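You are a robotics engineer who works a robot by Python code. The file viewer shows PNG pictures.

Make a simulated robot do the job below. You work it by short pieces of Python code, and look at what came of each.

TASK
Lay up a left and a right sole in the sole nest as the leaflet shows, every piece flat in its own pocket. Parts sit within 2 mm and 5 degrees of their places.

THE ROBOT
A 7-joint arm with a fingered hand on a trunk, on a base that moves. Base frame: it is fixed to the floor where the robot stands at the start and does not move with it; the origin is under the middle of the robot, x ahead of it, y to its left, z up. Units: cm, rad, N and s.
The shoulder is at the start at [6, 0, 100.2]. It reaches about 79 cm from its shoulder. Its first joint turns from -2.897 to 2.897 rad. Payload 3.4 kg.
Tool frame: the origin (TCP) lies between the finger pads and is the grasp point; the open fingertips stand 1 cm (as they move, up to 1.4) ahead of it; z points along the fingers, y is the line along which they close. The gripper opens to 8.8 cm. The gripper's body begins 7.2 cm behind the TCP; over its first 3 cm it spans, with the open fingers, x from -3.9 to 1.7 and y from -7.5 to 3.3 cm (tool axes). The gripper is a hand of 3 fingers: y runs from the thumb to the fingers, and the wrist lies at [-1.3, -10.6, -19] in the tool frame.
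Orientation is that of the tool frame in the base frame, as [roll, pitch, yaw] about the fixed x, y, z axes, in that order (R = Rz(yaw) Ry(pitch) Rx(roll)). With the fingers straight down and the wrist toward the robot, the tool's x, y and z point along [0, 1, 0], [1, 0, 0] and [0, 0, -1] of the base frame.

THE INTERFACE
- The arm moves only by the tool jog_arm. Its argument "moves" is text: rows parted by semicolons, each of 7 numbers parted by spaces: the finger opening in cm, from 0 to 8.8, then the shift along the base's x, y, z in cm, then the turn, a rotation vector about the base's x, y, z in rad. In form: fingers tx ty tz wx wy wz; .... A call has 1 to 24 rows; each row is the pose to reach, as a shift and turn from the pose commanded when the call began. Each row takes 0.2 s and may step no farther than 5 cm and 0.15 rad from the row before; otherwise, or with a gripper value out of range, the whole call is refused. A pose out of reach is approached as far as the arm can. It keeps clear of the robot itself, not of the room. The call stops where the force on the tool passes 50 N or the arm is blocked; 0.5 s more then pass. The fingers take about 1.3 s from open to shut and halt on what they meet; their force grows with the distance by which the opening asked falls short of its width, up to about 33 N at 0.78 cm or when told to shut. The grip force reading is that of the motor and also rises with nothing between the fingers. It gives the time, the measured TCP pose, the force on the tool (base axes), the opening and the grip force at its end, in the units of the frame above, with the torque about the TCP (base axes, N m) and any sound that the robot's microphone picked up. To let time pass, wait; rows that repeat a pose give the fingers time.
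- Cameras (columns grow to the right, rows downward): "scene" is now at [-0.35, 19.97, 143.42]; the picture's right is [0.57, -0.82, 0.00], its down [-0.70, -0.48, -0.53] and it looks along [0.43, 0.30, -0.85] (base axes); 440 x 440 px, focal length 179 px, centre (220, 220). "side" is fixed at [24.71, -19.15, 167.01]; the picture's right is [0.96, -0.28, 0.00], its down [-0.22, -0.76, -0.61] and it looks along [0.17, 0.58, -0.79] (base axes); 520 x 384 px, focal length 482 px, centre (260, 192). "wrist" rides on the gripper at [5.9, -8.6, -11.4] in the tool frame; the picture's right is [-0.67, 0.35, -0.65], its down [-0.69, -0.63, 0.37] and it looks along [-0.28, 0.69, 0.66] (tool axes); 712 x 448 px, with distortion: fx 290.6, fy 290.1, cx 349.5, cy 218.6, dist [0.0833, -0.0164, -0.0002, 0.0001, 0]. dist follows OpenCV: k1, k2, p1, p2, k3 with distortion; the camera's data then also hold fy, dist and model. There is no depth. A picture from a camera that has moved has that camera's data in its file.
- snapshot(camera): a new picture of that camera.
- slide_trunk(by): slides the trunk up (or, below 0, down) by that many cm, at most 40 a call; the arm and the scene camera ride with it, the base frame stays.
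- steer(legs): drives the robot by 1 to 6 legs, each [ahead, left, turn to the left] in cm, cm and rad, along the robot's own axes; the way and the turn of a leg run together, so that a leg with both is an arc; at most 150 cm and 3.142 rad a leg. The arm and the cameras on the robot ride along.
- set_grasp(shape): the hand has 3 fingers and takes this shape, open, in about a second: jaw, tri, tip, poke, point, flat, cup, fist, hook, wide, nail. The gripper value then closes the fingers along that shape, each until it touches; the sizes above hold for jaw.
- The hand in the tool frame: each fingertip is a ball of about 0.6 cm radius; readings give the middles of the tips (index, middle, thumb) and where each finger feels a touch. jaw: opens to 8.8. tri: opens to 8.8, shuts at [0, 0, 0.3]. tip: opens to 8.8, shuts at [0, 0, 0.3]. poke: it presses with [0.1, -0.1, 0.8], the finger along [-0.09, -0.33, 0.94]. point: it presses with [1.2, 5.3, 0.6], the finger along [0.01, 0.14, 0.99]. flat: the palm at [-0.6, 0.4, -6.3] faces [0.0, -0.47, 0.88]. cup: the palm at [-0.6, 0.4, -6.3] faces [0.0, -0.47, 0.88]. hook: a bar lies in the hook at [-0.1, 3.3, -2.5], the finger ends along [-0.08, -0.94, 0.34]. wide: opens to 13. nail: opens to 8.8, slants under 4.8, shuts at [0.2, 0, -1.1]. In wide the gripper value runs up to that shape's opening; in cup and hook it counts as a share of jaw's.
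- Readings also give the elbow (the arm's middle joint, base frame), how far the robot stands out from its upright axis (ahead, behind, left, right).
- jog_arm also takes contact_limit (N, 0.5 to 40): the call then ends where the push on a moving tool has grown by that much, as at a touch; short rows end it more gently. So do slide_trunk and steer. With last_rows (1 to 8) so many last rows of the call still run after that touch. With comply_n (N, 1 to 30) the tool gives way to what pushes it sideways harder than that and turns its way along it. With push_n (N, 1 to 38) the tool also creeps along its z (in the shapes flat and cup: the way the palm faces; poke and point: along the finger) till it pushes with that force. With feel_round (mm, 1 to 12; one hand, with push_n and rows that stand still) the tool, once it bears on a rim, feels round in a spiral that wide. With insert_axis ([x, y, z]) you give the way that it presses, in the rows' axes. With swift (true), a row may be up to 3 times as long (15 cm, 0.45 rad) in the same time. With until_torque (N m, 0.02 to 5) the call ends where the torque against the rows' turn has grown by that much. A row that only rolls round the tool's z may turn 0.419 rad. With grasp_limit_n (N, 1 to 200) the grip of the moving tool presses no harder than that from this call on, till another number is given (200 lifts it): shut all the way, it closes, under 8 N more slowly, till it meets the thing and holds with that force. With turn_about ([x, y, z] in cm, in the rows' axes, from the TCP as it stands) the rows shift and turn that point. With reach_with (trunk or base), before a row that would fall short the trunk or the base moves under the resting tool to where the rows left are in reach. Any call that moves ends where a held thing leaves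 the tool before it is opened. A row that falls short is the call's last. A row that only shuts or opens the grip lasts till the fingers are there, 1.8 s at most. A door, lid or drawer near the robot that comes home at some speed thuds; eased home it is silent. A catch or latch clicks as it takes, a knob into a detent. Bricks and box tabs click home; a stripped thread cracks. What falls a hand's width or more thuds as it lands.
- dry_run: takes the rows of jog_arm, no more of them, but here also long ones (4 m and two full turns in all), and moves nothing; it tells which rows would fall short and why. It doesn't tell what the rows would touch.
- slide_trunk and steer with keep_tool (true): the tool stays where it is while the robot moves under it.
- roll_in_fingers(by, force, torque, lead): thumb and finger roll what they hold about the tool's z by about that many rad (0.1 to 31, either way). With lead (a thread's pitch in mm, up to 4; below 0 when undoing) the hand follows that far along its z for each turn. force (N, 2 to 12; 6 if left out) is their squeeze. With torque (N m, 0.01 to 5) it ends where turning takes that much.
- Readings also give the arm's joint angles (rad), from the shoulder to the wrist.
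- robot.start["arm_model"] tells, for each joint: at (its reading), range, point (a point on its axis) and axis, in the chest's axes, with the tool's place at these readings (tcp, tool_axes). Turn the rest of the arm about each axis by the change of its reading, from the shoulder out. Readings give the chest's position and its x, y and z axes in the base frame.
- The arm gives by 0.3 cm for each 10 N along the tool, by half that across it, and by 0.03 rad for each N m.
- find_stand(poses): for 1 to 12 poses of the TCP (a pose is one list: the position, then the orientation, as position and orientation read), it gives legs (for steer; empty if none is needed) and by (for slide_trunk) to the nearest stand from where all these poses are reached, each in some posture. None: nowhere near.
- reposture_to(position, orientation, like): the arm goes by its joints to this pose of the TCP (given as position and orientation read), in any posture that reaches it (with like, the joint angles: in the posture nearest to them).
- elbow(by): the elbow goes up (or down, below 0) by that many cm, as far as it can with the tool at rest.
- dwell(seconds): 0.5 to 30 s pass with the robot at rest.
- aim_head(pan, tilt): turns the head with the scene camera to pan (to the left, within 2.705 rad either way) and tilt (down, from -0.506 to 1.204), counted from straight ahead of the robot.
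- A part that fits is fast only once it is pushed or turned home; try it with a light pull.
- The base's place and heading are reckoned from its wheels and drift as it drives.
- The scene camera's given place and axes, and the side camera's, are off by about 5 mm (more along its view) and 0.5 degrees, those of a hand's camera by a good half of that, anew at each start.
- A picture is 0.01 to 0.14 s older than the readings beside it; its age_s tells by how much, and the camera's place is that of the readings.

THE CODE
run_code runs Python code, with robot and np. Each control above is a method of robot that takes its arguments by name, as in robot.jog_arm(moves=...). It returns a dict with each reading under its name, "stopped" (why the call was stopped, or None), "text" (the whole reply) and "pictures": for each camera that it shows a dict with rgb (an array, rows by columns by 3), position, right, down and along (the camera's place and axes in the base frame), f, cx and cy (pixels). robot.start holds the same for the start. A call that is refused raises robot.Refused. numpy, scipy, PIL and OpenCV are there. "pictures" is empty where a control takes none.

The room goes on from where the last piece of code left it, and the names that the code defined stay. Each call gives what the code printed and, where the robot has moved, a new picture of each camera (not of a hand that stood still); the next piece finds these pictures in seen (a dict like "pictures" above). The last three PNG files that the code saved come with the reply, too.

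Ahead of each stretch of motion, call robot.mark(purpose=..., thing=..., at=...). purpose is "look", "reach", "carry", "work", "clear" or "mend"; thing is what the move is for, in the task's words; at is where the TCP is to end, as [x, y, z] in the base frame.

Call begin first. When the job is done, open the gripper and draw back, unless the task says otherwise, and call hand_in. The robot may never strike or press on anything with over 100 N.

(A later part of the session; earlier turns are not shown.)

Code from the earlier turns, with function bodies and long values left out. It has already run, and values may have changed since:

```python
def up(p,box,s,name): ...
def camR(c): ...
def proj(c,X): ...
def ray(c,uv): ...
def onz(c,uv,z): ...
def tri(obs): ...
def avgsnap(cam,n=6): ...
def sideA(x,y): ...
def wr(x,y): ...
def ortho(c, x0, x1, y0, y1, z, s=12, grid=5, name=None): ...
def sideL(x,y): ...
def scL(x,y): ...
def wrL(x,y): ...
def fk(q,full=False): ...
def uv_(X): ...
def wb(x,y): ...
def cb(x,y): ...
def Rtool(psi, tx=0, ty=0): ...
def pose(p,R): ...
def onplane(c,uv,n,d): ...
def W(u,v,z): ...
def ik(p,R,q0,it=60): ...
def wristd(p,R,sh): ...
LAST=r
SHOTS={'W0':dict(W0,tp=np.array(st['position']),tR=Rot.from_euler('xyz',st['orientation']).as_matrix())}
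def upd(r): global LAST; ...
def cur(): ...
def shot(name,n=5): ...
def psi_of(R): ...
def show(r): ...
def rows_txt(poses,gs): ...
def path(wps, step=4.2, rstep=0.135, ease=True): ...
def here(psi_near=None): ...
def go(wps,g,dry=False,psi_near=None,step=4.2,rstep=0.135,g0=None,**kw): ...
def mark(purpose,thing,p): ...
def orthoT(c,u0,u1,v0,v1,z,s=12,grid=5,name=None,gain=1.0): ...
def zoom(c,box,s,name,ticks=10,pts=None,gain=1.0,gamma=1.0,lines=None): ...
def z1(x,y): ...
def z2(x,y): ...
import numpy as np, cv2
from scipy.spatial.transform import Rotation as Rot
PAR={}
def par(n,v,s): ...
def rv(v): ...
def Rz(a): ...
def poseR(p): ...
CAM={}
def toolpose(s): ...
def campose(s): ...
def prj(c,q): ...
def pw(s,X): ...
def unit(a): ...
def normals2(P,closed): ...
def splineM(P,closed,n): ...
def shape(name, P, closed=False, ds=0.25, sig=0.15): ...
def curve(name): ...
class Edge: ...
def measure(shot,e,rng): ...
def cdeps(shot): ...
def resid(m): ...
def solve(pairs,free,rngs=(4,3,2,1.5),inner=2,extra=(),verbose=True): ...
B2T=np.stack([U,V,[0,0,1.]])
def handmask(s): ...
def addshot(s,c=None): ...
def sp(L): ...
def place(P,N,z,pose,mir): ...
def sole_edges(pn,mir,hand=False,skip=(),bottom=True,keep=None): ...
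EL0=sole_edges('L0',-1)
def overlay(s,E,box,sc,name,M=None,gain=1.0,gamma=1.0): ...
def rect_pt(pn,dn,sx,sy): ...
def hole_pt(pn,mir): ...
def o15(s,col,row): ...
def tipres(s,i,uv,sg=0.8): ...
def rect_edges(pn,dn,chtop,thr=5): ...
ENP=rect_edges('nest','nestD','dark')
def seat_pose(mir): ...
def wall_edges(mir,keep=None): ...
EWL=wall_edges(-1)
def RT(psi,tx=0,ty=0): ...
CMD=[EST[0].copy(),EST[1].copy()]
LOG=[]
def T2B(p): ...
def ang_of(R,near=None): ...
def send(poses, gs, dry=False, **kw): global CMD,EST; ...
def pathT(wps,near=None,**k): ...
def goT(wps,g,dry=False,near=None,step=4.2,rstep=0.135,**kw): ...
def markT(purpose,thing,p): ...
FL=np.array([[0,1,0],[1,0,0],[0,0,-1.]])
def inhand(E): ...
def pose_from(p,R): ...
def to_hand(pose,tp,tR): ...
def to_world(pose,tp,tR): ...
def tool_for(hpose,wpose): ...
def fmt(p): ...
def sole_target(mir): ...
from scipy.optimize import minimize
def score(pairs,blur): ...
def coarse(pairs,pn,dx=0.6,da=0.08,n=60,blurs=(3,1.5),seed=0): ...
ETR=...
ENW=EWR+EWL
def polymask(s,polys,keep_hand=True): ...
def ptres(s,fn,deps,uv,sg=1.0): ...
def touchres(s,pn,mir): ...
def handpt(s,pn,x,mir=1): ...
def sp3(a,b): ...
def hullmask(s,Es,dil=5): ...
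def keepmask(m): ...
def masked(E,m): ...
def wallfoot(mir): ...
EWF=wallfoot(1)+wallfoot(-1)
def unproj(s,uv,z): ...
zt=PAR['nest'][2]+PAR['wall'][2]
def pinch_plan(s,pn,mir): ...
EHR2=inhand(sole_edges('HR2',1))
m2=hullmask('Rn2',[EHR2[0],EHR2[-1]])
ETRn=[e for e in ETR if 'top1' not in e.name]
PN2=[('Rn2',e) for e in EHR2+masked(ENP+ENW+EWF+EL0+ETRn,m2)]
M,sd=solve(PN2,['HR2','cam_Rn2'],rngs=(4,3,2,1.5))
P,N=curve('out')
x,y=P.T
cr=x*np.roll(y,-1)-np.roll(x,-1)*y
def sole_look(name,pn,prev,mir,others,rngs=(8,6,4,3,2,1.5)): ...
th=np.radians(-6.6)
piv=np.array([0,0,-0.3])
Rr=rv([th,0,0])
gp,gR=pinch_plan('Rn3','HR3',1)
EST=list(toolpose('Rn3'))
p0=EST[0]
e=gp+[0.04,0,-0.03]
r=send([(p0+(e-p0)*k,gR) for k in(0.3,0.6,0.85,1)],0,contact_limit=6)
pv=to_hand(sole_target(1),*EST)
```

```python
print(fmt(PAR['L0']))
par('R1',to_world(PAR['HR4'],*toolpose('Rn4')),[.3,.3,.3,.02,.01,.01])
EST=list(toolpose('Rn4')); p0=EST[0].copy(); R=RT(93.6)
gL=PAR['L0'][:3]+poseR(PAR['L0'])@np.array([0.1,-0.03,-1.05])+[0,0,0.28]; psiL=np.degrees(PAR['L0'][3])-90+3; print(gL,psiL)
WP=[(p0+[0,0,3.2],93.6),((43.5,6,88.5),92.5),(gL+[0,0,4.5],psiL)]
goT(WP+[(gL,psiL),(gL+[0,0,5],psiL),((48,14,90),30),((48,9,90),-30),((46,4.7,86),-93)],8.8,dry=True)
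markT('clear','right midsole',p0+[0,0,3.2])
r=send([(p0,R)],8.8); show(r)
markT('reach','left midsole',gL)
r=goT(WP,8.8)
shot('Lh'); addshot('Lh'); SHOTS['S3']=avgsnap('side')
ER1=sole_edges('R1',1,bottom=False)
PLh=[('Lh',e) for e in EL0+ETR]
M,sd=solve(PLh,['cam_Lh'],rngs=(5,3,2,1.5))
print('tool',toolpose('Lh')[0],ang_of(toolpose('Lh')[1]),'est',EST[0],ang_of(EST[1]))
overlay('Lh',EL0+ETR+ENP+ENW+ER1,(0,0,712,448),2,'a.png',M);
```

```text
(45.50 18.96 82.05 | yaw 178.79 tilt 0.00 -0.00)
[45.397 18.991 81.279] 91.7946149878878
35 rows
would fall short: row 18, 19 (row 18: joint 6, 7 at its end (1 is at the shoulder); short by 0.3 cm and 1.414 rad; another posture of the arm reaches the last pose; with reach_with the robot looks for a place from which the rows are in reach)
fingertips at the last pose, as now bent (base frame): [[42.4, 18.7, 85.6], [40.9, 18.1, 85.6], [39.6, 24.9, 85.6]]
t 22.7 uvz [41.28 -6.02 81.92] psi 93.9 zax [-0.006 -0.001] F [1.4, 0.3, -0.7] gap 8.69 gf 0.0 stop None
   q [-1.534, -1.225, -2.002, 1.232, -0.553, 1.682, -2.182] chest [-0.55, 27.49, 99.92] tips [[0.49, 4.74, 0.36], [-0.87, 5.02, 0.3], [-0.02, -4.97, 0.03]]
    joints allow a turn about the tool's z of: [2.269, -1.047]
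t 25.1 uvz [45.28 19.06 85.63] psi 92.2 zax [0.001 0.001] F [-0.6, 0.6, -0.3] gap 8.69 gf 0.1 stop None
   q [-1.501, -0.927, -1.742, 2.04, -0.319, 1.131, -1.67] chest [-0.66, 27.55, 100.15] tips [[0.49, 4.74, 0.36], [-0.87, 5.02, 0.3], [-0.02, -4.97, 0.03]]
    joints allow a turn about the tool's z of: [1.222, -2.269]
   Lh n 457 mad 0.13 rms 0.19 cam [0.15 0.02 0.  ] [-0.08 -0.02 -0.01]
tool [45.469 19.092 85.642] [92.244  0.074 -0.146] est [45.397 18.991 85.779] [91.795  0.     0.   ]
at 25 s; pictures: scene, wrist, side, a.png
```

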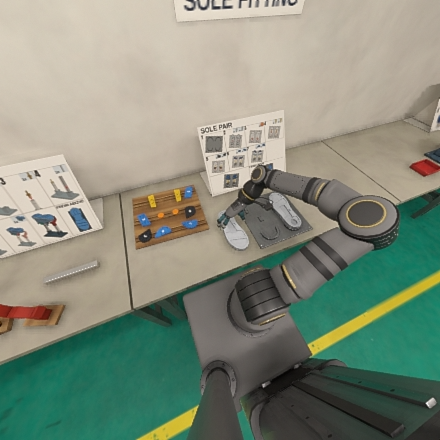

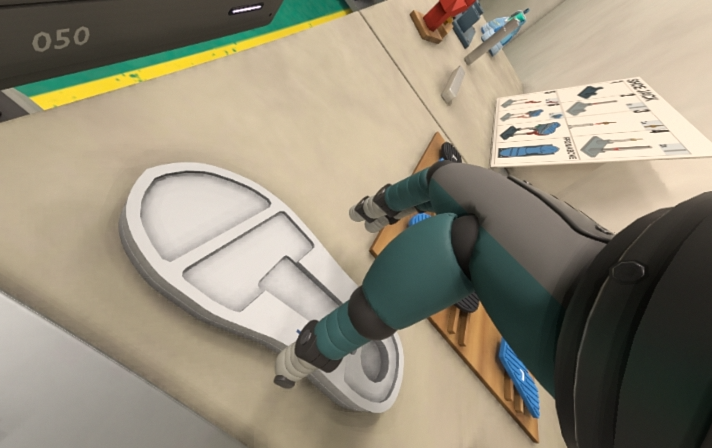

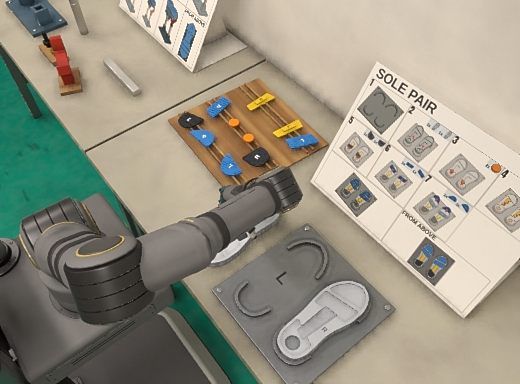

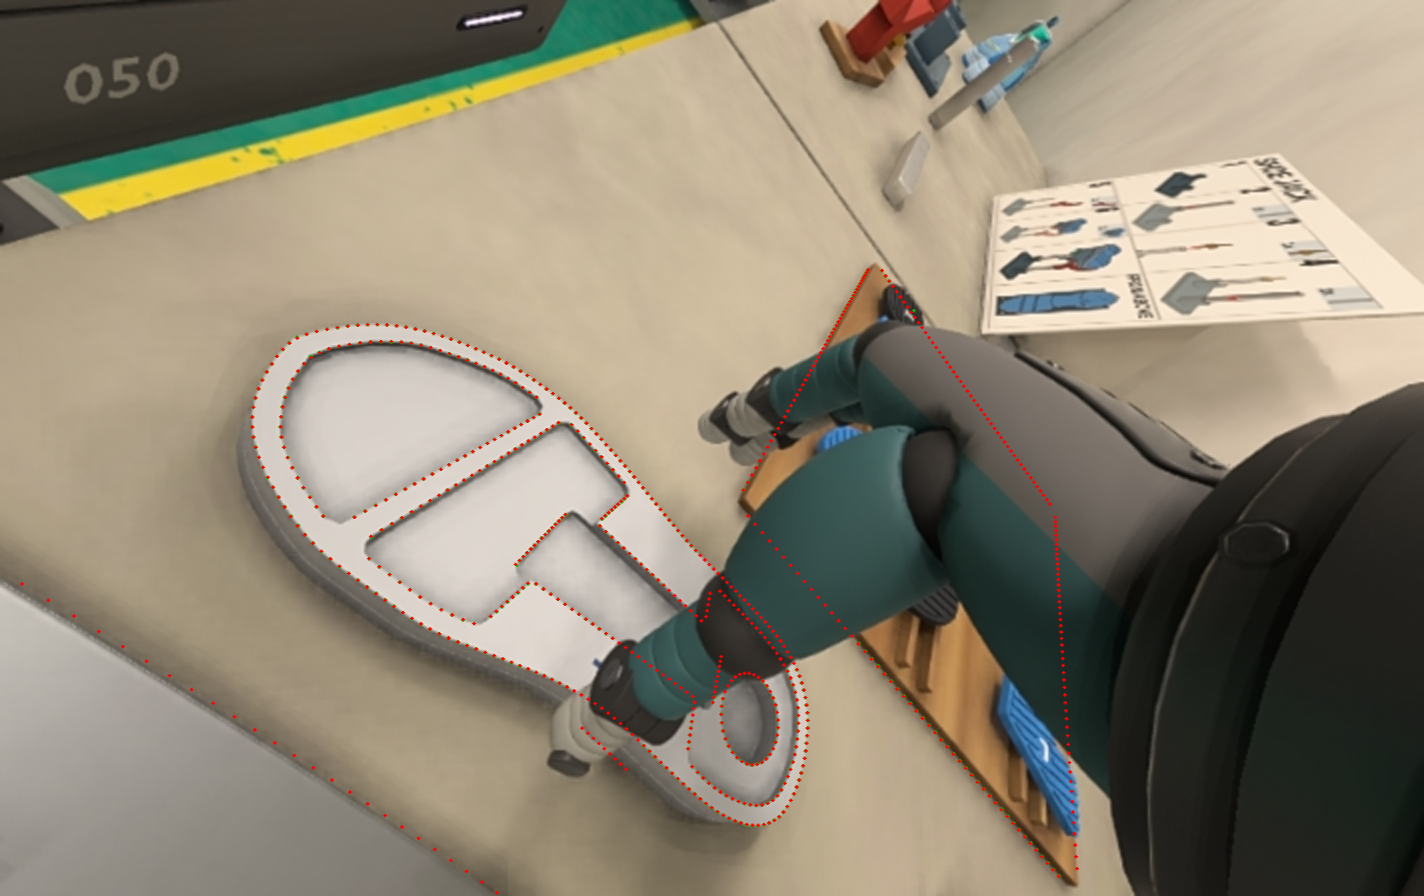

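```python
EST=list(toolpose('Lh'))
def dryT(wps,near=None,g=0,n=24):
    ps=pathT(wps,near); ix=np.unique(np.round(np.linspace(0,len(ps)-1,min(n,len(ps)))).astype(int)); p0,R0=EST
    txt='; '.join(' '.join('%.4f'%x for x in [g,*T2B(ps[i][0]-p0),*T2B(Rot.from_matrix(ps[i][1]@R0.T).as_rotvec())]) for i in ix)
    t=robot.dry_run(moves=txt)['text'].split('\n')[0]; print(len(ps),len(ix),t[:260]); return t.startswith('every')
pre=[(gL,psiL),(gL+[0,0,3],psiL)]
for mid in ([((50,16,88),45),((53,12,88.5),0),((50,7,88),-50)],[((50,14,88),50),((54,8,88.5),0),((51,5,88),-50)],[((48,12,88),50),((50,4,88.5),0),((48,3,88),-50)],[((52,20,88),45),((55,18,88.5),0),((52,12,88),-60)]):
    dryT(pre+mid+[((46,4.7,85.5),-90),((46,4.7,82),-90)])
```

```text
28 24 would fall short: row 23, 24 (row 23: joint 6, 7 at its end (1 is at the shoulder); short by 0.7 cm and 1.414 rad; another posture of the arm reaches the last pose; with reach_with the robot looks for a place from which the rows are in reach)
28 24 would fall short: row 23, 24 (row 23: joint 6, 7 at its end (1 is at the shoulder); short by 0.7 cm and 1.414 rad; another posture of the arm reaches the last pose; with reach_with the robot looks for a place from which the rows are in reach)
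28 24 would fall short: row 23, 24 (row 23: joint 6, 7 at its end (1 is at the shoulder); short by 0.7 cm and 1.414 rad; another posture of the arm reaches the last pose; with reach_with the robot looks for a place from which the rows are in reach)
28 24 would fall short: row 23, 24 (row 23: joint 6, 7 at its end (1 is at the shoulder); short by 0.8 cm and 1.396 rad; another posture of the arm reaches the last pose; with reach_with the robot looks for a place from which the rows are in reach)
at 25 s; pictures: scene, wrist, side
```

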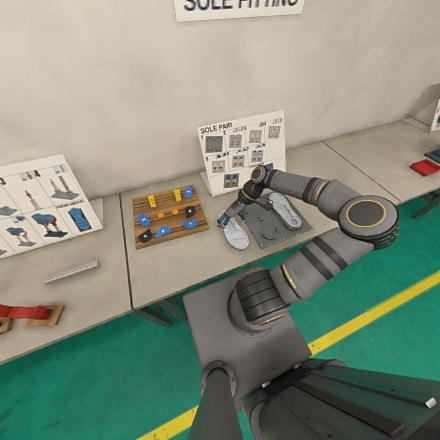

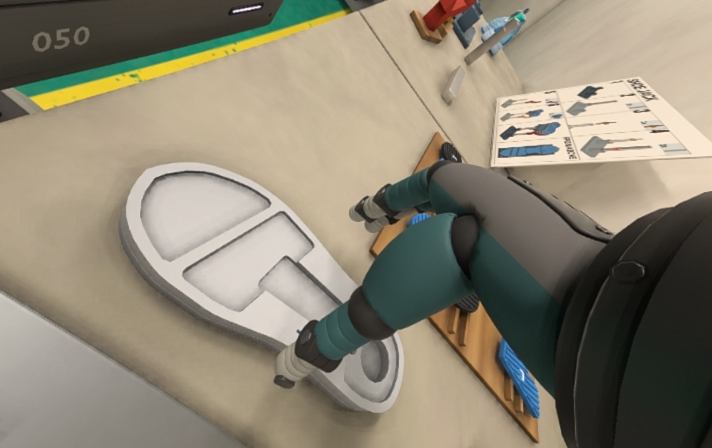

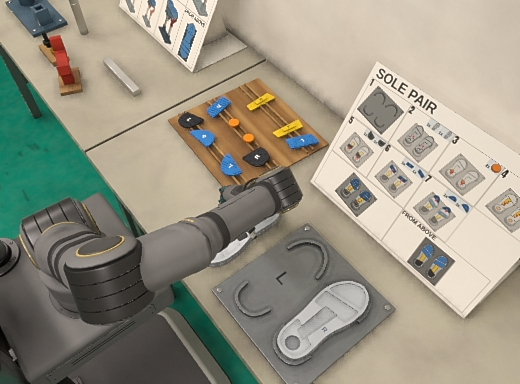

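```python
def rowsT(poses,gs):
    p0,R0=EST; prev=np.zeros(3); out=[]
    for (p,R),g in zip(poses,gs):
        w=Rot.from_matrix(R@R0.T).as_rotvec(); n=np.linalg.norm(w)
        if n>1e-6: w=min((w*(1+2*np.pi*k/n) for k in(-1,0,1)),key=lambda x:np.linalg.norm(x-prev))
        prev=w; out.append(' '.join('%.4f'%x for x in [g,*T2B(p-p0),*T2B(w)]))
    return '; '.join(out)
def dryT(wps,near=None,g=0,n=24):
    ps=pathT(wps,near); ix=np.unique(np.round(np.linspace(0,len(ps)-1,min(n,len(ps)))).astype(int))
    t=robot.dry_run(moves=rowsT([ps[i] for i in ix],[g]*24))['text'].split('\n')[0]; print(len(ps),len(ix),t[:260]); return t.startswith('every')
def send(poses,gs,**kw):
    global EST,CMD
    p0,R0=EST
    if np.isscalar(gs): gs=[gs]*len(poses)
    r=upd(robot.jog_arm(moves=rowsT(poses,gs),**kw)); p,R=poses[-1]
    CMD=[CMD[0]+p-p0,R@R0.T@CMD[1]]; EST=[np.array(p,float),R.copy()]
    if r['stopped']:
        pb,Rb=cur(); EST=[B2T@pb,B2T@Rb]; CMD=[EST[0].copy(),EST[1].copy()]
    LOG.append((r['time_s'],CMD[0].copy(),B2T@cur()[0],r['stopped'])); return r
for mid in ([((48,16,87),45),((50,12,87.5),0),((48,7,87),-50)],[((50,14,88),50),((54,8,88.5),0),((51,5,88),-50)],[((46,16,87),45),((46,12,87.5),0),((46,7,87),-50)]):
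    dryT(pre+mid+[((46,4.7,85.5),-90),((46,4.7,82),-90)])
```

```text
28 24 every row is in reach
28 24 every row is in reach
28 24 every row is in reach
at 25 s; pictures: scene, wrist, side
```

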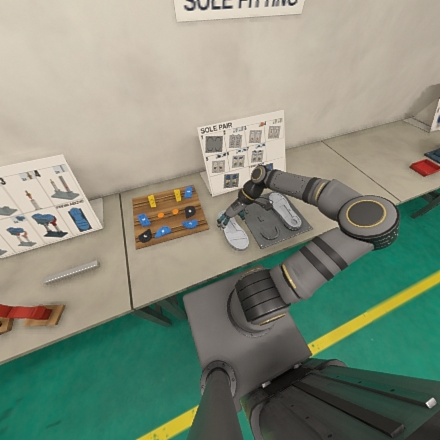

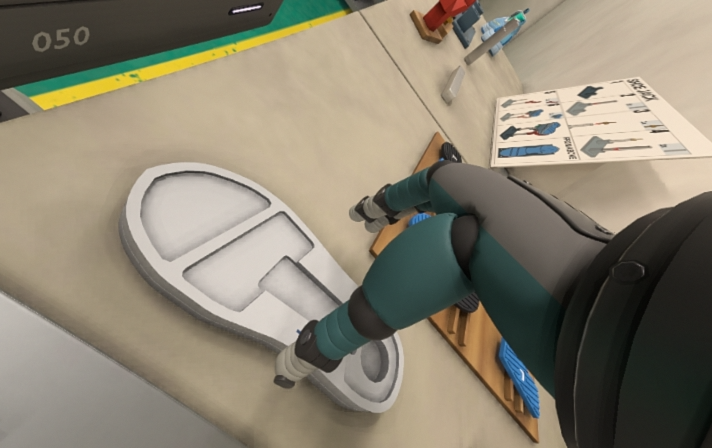

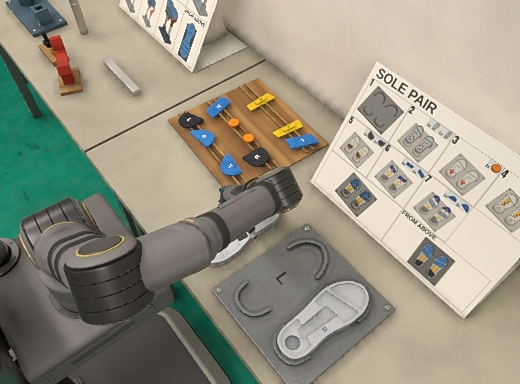

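```python
gL=PAR['L0'][:3]+poseR(PAR['L0'])@np.array([0.15,-0.03,-0.9])+[0,0,0.28]; psiL=93; R=RT(psiL)
r=send([(gL+[0,0,2.8],R),(gL+[0,0,1.2],R),(gL+[0,0,0.3],R),(gL,R),(gL,R)],[8.8]*4+[0],grasp_limit_n=24); show(r)
oth=[e for e in ETR if 'top1' not in e.name]+ENP
def sole_look(name,pn,prev,mir,others,rngs=(6,4,3,2,1.5),dx=0.6,ov='a.png'):
    shot(name); addshot(name); SHOTS[name]['touch']=np.array(LAST.get('touch',[]))
    par(pn,prev,[.5,.5,.5,.2,.4,.2]); E=inhand(sole_edges(pn,mir)); P_=[(name,e) for e in E]
    if dx: print(coarse(P_,pn,dx=dx,n=40))
    M,sd=solve(P_,[pn],rngs=rngs,verbose=False)
    m=hullmask(name,[E[0],E[-1]]); PN=[(name,e) for e in E+masked(others,m)]
    M,sd=solve(PN,[pn,'cam_'+name],rngs=(4,3,2,1.5))
    print('hand',fmt(PAR[pn]),'world',fmt(to_world(PAR[pn],*toolpose(name))),'target',fmt(sole_target(mir)))
    print('tool',toolpose(name)[0],ang_of(toolpose(name)[1]),'est',EST[0],ang_of(EST[1]))
    overlay(name,E+others,(0,40,560,448),2.4,ov,M); return PN
PLg=sole_look('Lg','HL0',to_hand(PAR['L0'],*EST),-1,oth)
print((SHOTS['Lg']['touch']@FL-PAR['HL0'][:3])@poseR(PAR['HL0']))
markT('carry','left midsole',sole_target(-1)[:3]+[0,0,-0.6])
r=send([(gL+[0,0,z],R) for z in(0.5,1.4,2.2)],0); show(r)
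PLu=sole_look('Lu','HL1',PAR['HL0'],-1,oth,ov='b.png')
print((SHOTS['Lu']['touch']@FL-PAR['HL1'][:3])@poseR(PAR['HL1']))
```

```text
t 27.4 uvz [45.13 19.17 81.38] psi 92.8 zax [-0.004  0.003] F [0.5, 0.9, -0.1] gap 7.35 gf 0.7 stop None
   q [-1.562, -0.993, -1.857, 2.053, -0.393, 1.054, -1.695] chest [-0.66, 27.55, 100.15] tips [[0.64, 4.43, 0.35], [-0.79, 3.48, 0.27], [0.07, -4.46, 0.19]]
    touch: [-, [-0.8, 2.94, 0.25], [0.22, -3.8, -0.58]]
    joints allow a turn about the tool's z of: [1.222, -2.269]
Traceback (most recent call last):
  File "code31", line 15, in <module>
    PLg=sole_look('Lg','HL0',to_hand(PAR['L0'],*EST),-1,oth)
  File "code31", line 6, in sole_look
    shot(name); addshot(name); SHOTS[name]['touch']=np.array(LAST.get('touch',[]))
                                                    ~~~~~~~~^^^^^^^^^^^^^^^^^^^^^^
ValueError: setting an array element with a sequence. The requested array has an inhomogeneous shape after 1 dimensions. The detected shape was (3,) + inhomogeneous part.
at 27 s; pictures: scene, wrist, side
```

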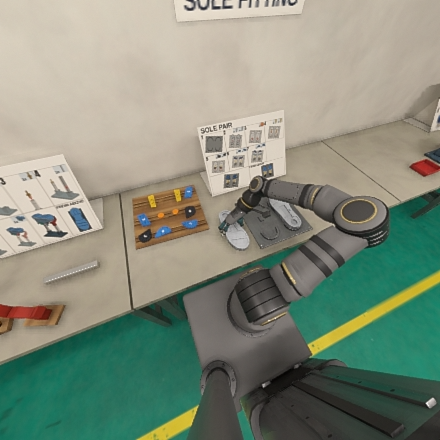

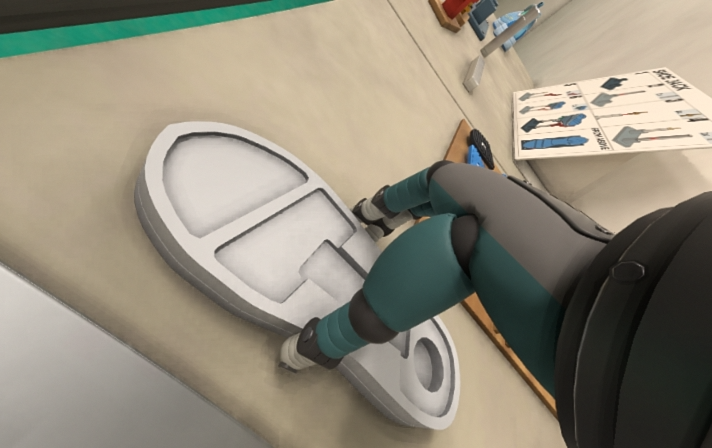

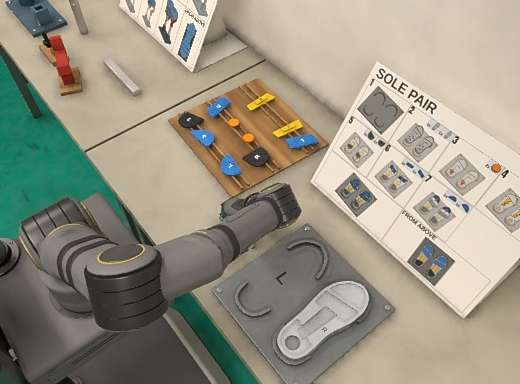

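```python
def touches():
    return np.array([t if t is not None and not isinstance(t,str) and len(t)==3 else [np.nan]*3 for t in (LAST.get('touch') or [None]*3)],float)
print(LAST.get('touch'))
markT('reach','left midsole',gL)
r=send([(gL,R)]*3,0); show(r)
def sole_look(name,pn,prev,mir,others,rngs=(6,4,3,2,1.5),dx=0.6,ov='a.png'):
    shot(name); addshot(name); SHOTS[name]['touch']=touches()
    par(pn,prev,[.5,.5,.5,.2,.4,.2]); E=inhand(sole_edges(pn,mir)); P_=[(name,e) for e in E]
    if dx: print(coarse(P_,pn,dx=dx,n=40))
    M,sd=solve(P_,[pn],rngs=rngs,verbose=False)
    m=hullmask(name,[E[0],E[-1]]); PN=[(name,e) for e in E+masked(others,m)]
    M,sd=solve(PN,[pn,'cam_'+name],rngs=(4,3,2,1.5))
    print('hand',fmt(PAR[pn]),'world',fmt(to_world(PAR[pn],*toolpose(name))),'target',fmt(sole_target(mir)))
    print('tool',toolpose(name)[0],ang_of(toolpose(name)[1]),'est',EST[0],ang_of(EST[1]))
    print('touch in sole',((SHOTS[name]['touch']@FL-PAR[pn][:3])@poseR(PAR[pn])).round(2).tolist())
    overlay(name,E+others,(0,40,560,448),2.4,ov,M); return PN
PLg=sole_look('Lg','HL0',to_hand(PAR['L0'],*EST),-1,oth)
```

```text
[None, [-0.8, 2.94, 0.25], [0.22, -3.8, -0.58]]
t 28.3 uvz [45.1  19.14 81.52] psi 92.7 zax [-0.008  0.006] F [0.7, 0.5, 2.8] gap 7.09 gf 24.2 stop None
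   q [-1.562, -0.995, -1.855, 2.051, -0.389, 1.058, -1.695] chest [-0.66, 27.55, 100.16] tips [[0.39, 3.81, 0.49], [-0.94, 3.28, 0.33], [0.05, -4.08, 0.34]]
    mean force: [0.56, -0.21, 1.96]
    touch: [[0.49, 3.29, -0.43], [-0.9, 2.86, 0.38], [0.13, -3.66, -0.08]]
    joints allow a turn about the tool's z of: [1.222, -2.269]
[-365.5 -365.  -365. ]
   Lg n 470 mad 0.15 rms 0.24 cam [ 0.12  0.02 -0.11] [ 0.01 -0.03 -0.1 ]
hand (-0.47 -0.06 0.62 | yaw 84.71 tilt -0.16 1.04) world (45.31 18.69 82.07 | yaw 177.34 tilt -0.67 0.15) target (45.87 4.73 82.76 | yaw -2.87 tilt 0.00 0.00)
tool [45.226 19.155 81.462] [92.625 -0.377  0.337] est [45.347 18.992 81.429] [93.  0.  0.]
touch in sole [[0.89, -3.69, -0.12], [-0.53, -3.41, -0.94], [-0.1, 3.19, -0.59]]
at 28 s; pictures: scene, wrist, side, a.png
```

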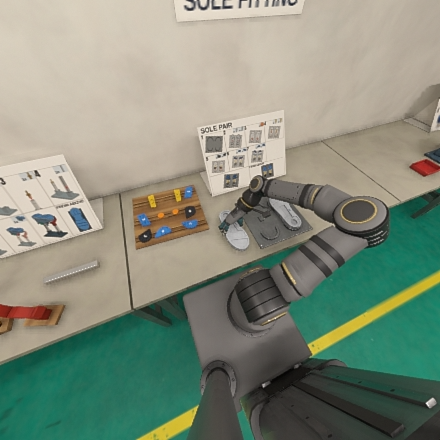

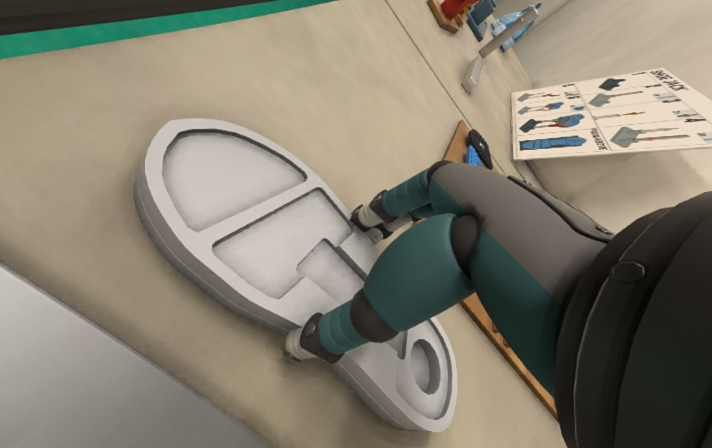

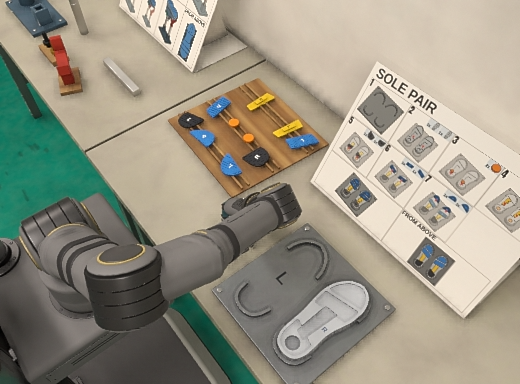

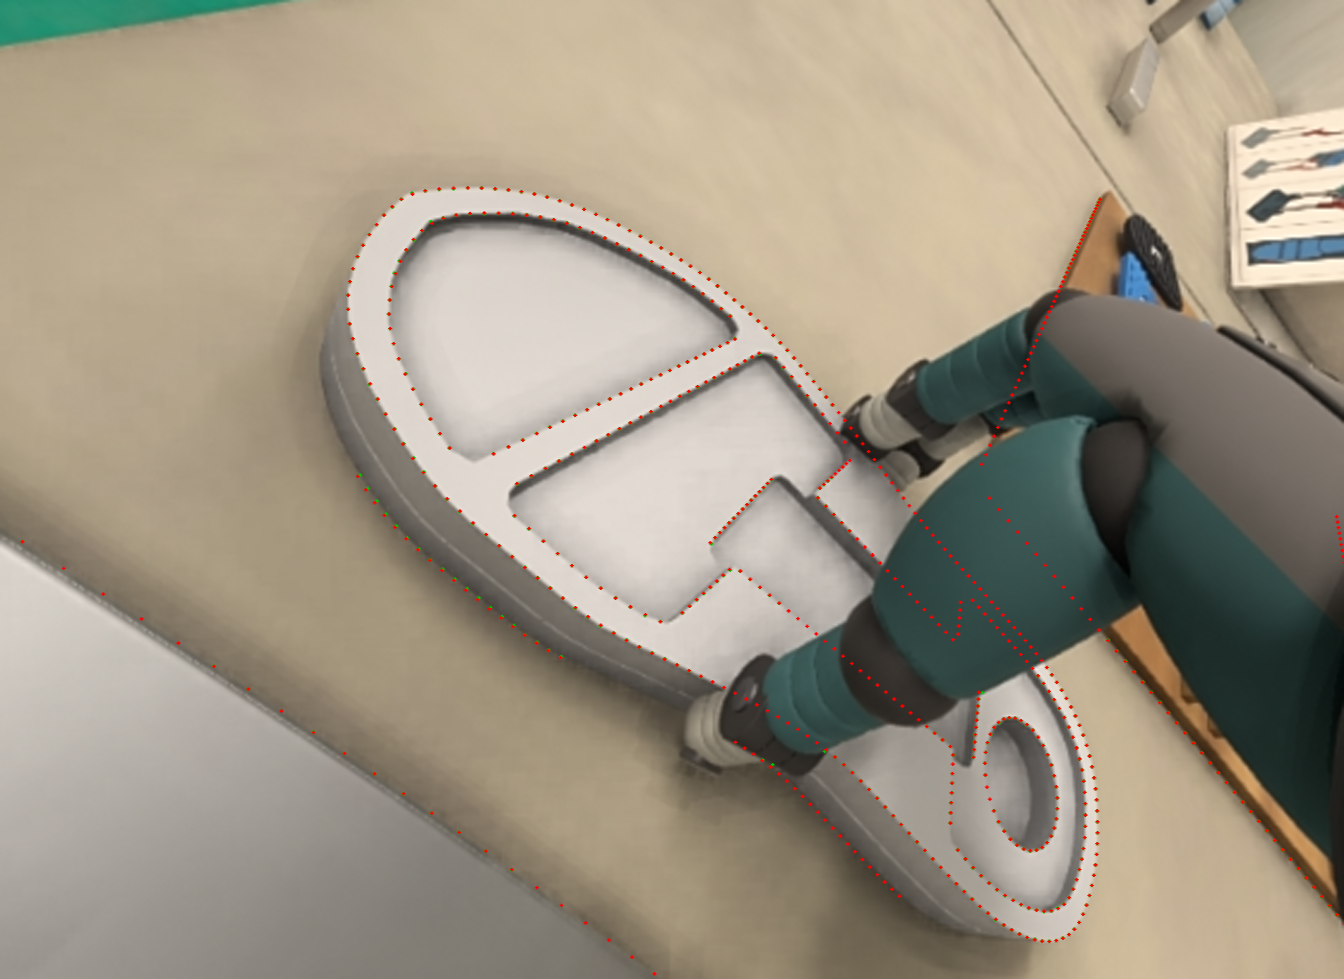

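```python
markT('carry','left midsole',sole_target(-1)[:3]+[0,0,-0.6])
r=send([(gL+[0,0,z],R) for z in(0.6,1.6,2.5)],0); show(r)
PLu=sole_look('Lu','HL1',PAR['HL0'],-1,oth)
```

```text
t 29.4 uvz [45.22 19.2  83.96] psi 92.8 zax [-0.006  0.003] F [0.3, -0.2, -0.7] gap 7.08 gf 24.1 stop None
   q [-1.536, -0.948, -1.803, 2.044, -0.342, 1.1, -1.691] chest [-0.54, 27.51, 100.11] tips [[0.53, 3.67, 0.54], [-0.97, 3.25, 0.31], [0.0, -4.04, 0.24]]
    touch: [[0.58, 3.2, -0.29], [-0.92, 2.85, 0.28], [0.12, -3.67, 0.0]]
    joints allow a turn about the tool's z of: [1.222, -2.269]
[-110.6 -110.6  -95.3]
   Lu n 326 mad 0.51 rms 0.62 cam [ 0.09 -0.1  -0.03] [ 0.02 -0.   -0.09]
hand (-0.28 -0.00 0.23 | yaw 86.00 tilt -5.28 0.73) world (45.35 18.78 84.17 | yaw 178.70 tilt -0.32 -5.00) target (45.87 4.73 82.76 | yaw -2.87 tilt 0.00 0.00)
tool [45.331 19.055 83.934] [92.705 -0.168  0.305] est [45.347 18.992 83.929] [93.  0.  0.]
touch in sole [[0.81, -3.43, 0.16], [-0.65, -3.19, -0.55], [-0.09, 3.39, -0.26]]
at 29 s; pictures: scene, wrist, side, a.png
```

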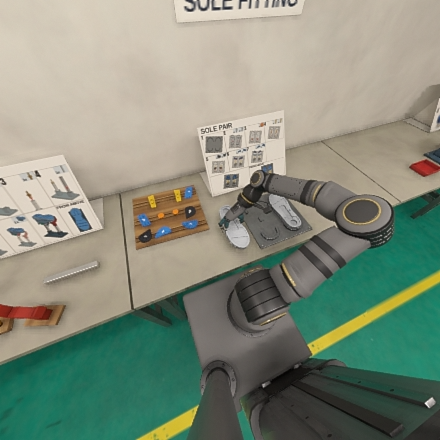

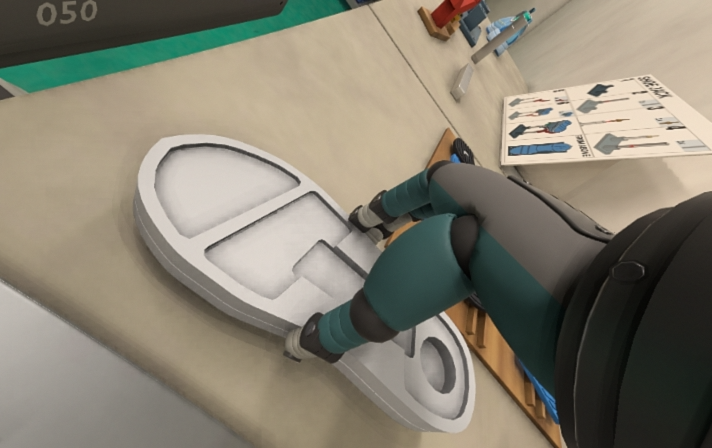

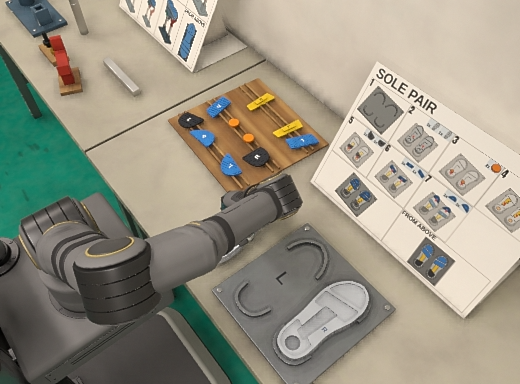

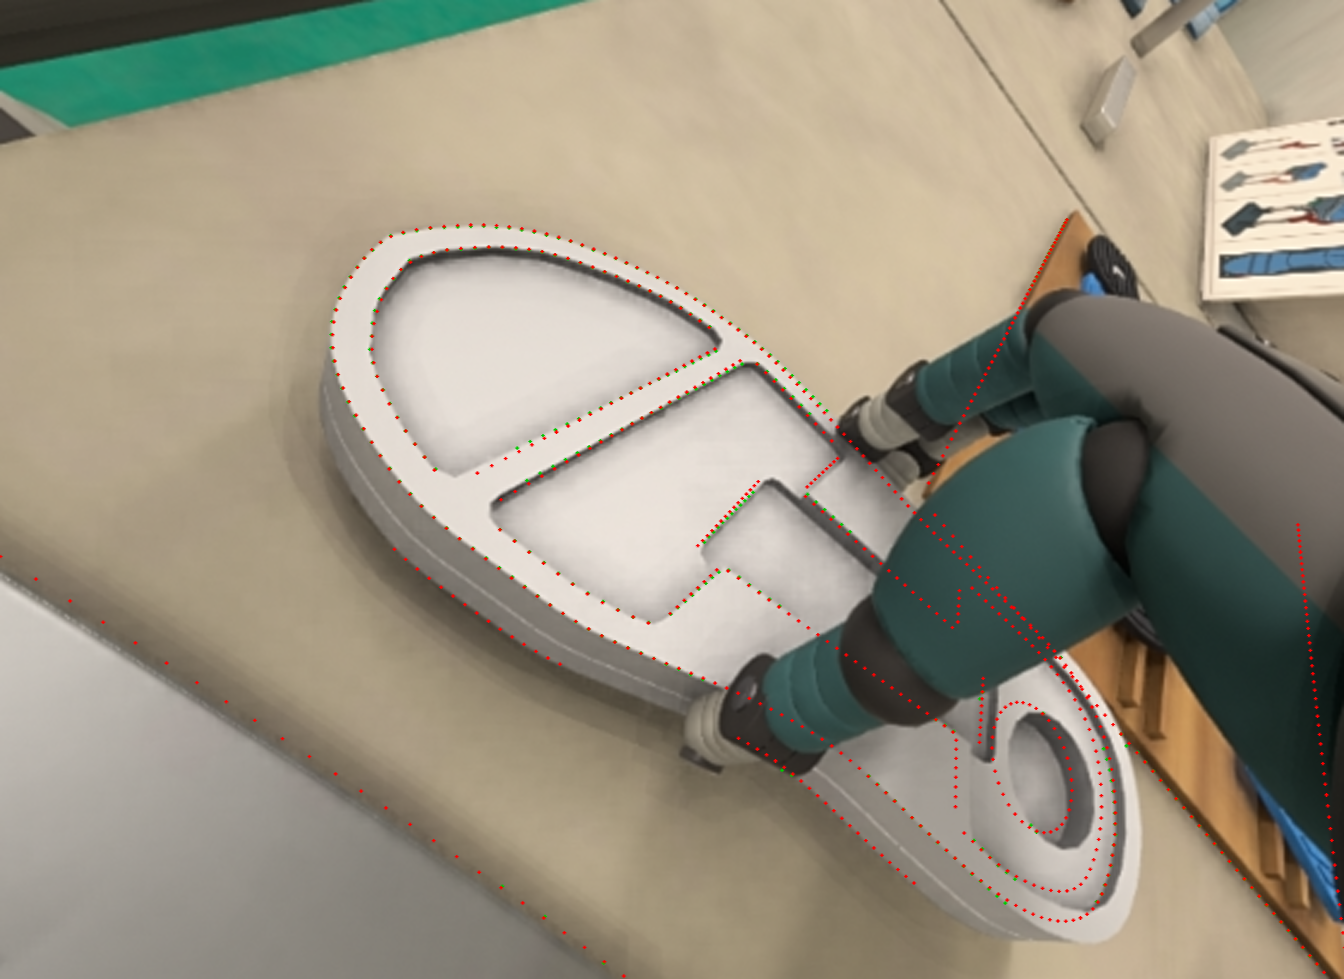

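```python
def coarse(pairs,pn,dx=0.6,da=0.08,n=60,blurs=(4,2),seed=0,sc=None):
    rs=np.random.RandomState(seed); p0=PAR[pn].copy()
    sc=np.array([dx,dx,0,da,0,0] if sc is None else sc,float)[:len(p0)]; ix=np.nonzero(sc)[0]; sc=sc[ix]; k=len(ix)
    def f(x,b): PAR[pn][ix]=p0[ix]+x*sc; return -score(pairs,b)
    X=np.r_[np.zeros((1,k)),rs.uniform(-1,1,(n,k))]; v=np.array([f(x,blurs[0]) for x in X]); best=[]
    for x in X[np.argsort(v)[:3]]:
        for b in blurs: o=minimize(f,x,args=(b,),method='Nelder-Mead',options=dict(xatol=0.03,fatol=0.3,initial_simplex=x+np.r_[np.zeros((1,k)),0.25*np.eye(k)])); x=o.x
        best.append((o.fun,x))
    best.sort(key=lambda a:a[0]); f(best[0][1],blurs[-1]); return np.round([b[0] for b in best],1)
def sole_fit(name,pn,prev,mir,others,sc=(0.3,0.8,0.3,0.04,0.15,0.03),ov='a.png',box=(0,40,560,448)):
    par(pn,prev,[.5,.5,.5,.2,.4,.2]); E=inhand(sole_edges(pn,mir)); P_=[(name,e) for e in E]
    if sc is not None: print(coarse(P_,pn,sc=sc,n=120))
    M,sd=solve(P_,[pn],rngs=(6,4,3,2,1.5),verbose=False)
    m=hullmask(name,[E[0],E[-1]]); PN=[(name,e) for e in E+masked(others,m)]; PAR['cam_'+name][:]=0
    M,sd=solve(PN,[pn,'cam_'+name],rngs=(4,3,2,1.5))
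    print('hand',fmt(PAR[pn]),'world',fmt(to_world(PAR[pn],*toolpose(name))),'target',fmt(sole_target(mir)))
    print('tool',toolpose(name)[0],ang_of(toolpose(name)[1]),'est',EST[0],ang_of(EST[1]))
    print('touch in sole',((SHOTS[name]['touch']@FL-PAR[pn][:3])@poseR(PAR[pn])).round(2).tolist())
    overlay(name,E+others,box,2.4,ov,M); return PN
def look(name): shot(name); addshot(name); SHOTS[name]['touch']=touches()
PLu=sole_fit('Lu','HL1',PAR['HL0'],-1,oth)
```

```text
[-346.  -345.8 -224.9]
   Lu n 439 mad 0.15 rms 0.21 cam [ 0.09 -0.11 -0.02] [ 0.02  0.   -0.09]
hand (-0.46 0.02 0.58 | yaw 84.68 tilt -7.32 1.52) world (45.33 18.58 84.52 | yaw 177.38 tilt -1.02 -7.07) target (45.87 4.73 82.76 | yaw -2.87 tilt 0.00 0.00)
tool [45.326 19.042 83.945] [92.709 -0.17   0.306] est [45.347 18.992 83.929] [93.  0.  0.]
touch in sole [[0.92, -3.6, -0.12], [-0.52, -3.4, -0.89], [-0.12, 3.19, -0.65]]
at 29 s; pictures: a.png
```

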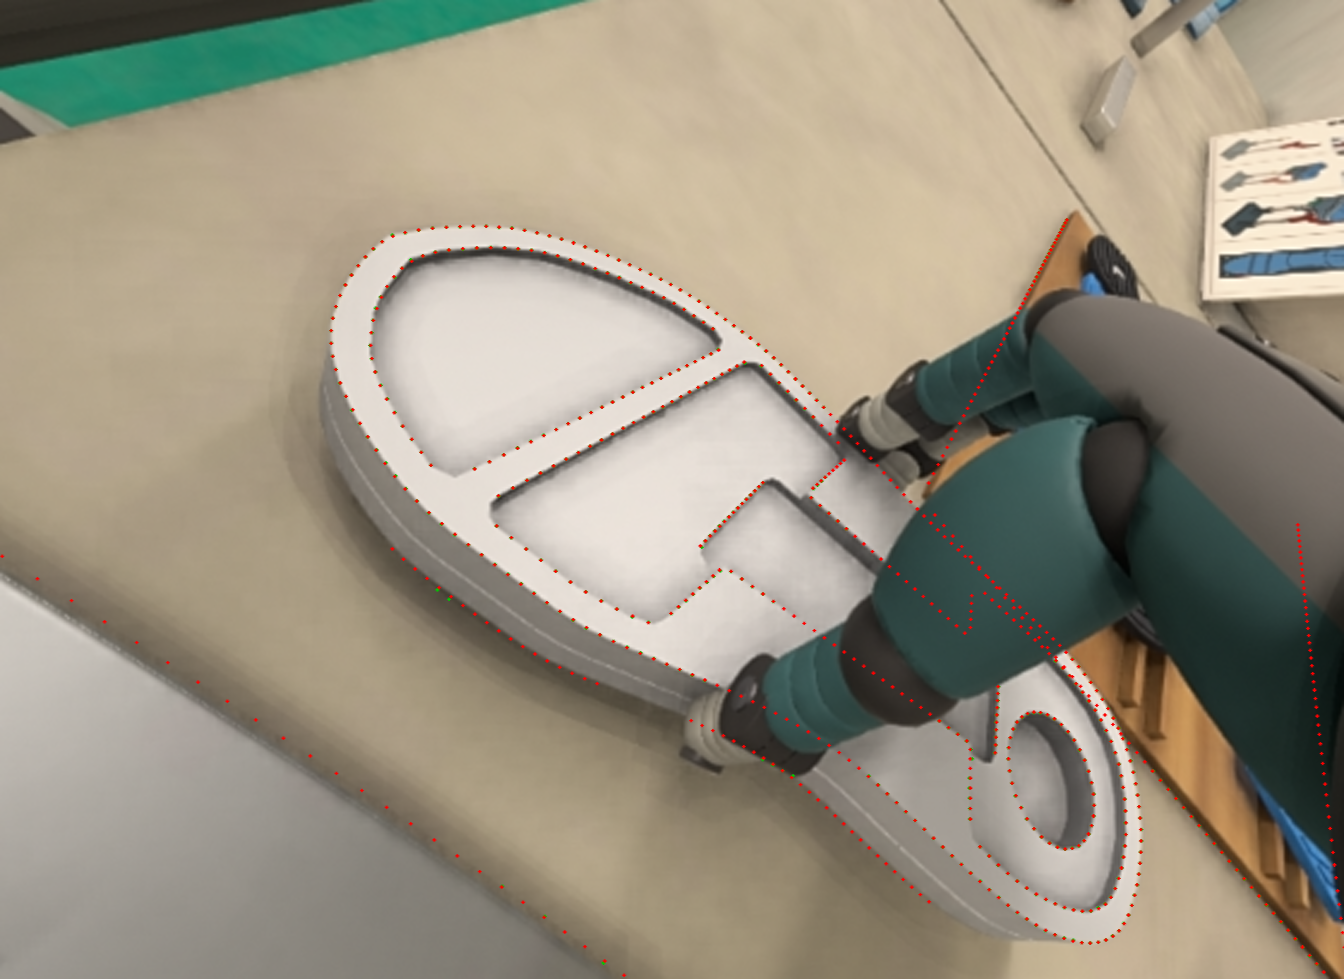

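```python
EST=list(toolpose('Lu'))
lev=PAR['HL0'].copy(); lev[4:]=0
tp,tR=tool_for(lev,sole_target(-1)); a=ang_of(tR); print(tp,a)
WP=[((45.8,18.3,87.2),75),((47.5,12,88.3),5),((46.6,6,87.5),-65),(tp+[0,0,3.3],a[0])]
if dryT(WP):
    markT('carry','left midsole',tp)
    r=goT(WP,0,rstep=0.145)
    look('Ln1')
    othN=ENP+EWL+wallfoot(-1)+ER1
    PL1=sole_fit('Ln1','HL2',PAR['HL1'],-1,othN)
```

```text
[45.947  4.261 82.148] [-87.585   0.001  -0.002]
25 24 every row is in reach
t 34.4 uvz [45.86  4.5  85.65] psi -87.3 zax [ 0.002 -0.003] F [-0.6, 0.0, -0.1] gap 7.08 gf 24.7 stop None
   q [0.553, 0.147, 0.176, 2.272, -1.037, 0.726, 1.962] chest [-0.54, 27.54, 100.11] tips [[0.42, 3.71, 0.61], [-0.92, 3.32, 0.37], [-0.08, -4.0, 0.29]]
    touch: [[0.42, 3.26, -0.05], [-0.76, 3.03, 0.38], [-0.02, -3.65, 0.01]]
    joints allow a turn about the tool's z of: [2.793, -0.698]
[-345.1 -339.4 -339. ]
   Ln1 n 745 mad 0.18 rms 0.31 cam [-0.06 -0.29 -0.15] [ 0.04  0.16 -0.08]
hand (-0.43 0.10 0.52 | yaw 85.45 tilt -9.99 2.49) world (45.88 4.57 86.00 | yaw -1.95 tilt 1.92 10.16) target (45.87 4.73 82.76 | yaw -2.87 tilt 0.00 0.00)
tool [45.799  4.132 85.48 ] [-87.393  -0.11   -0.074] est [45.947  4.261 85.448] [-87.585   0.      0.   ]
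touch in sole [[0.67, -3.66, -0.24], [-0.43, -3.54, -0.88], [-0.27, 3.18, -0.68]]
at 34 s; pictures: scene, wrist, side, a.png
```

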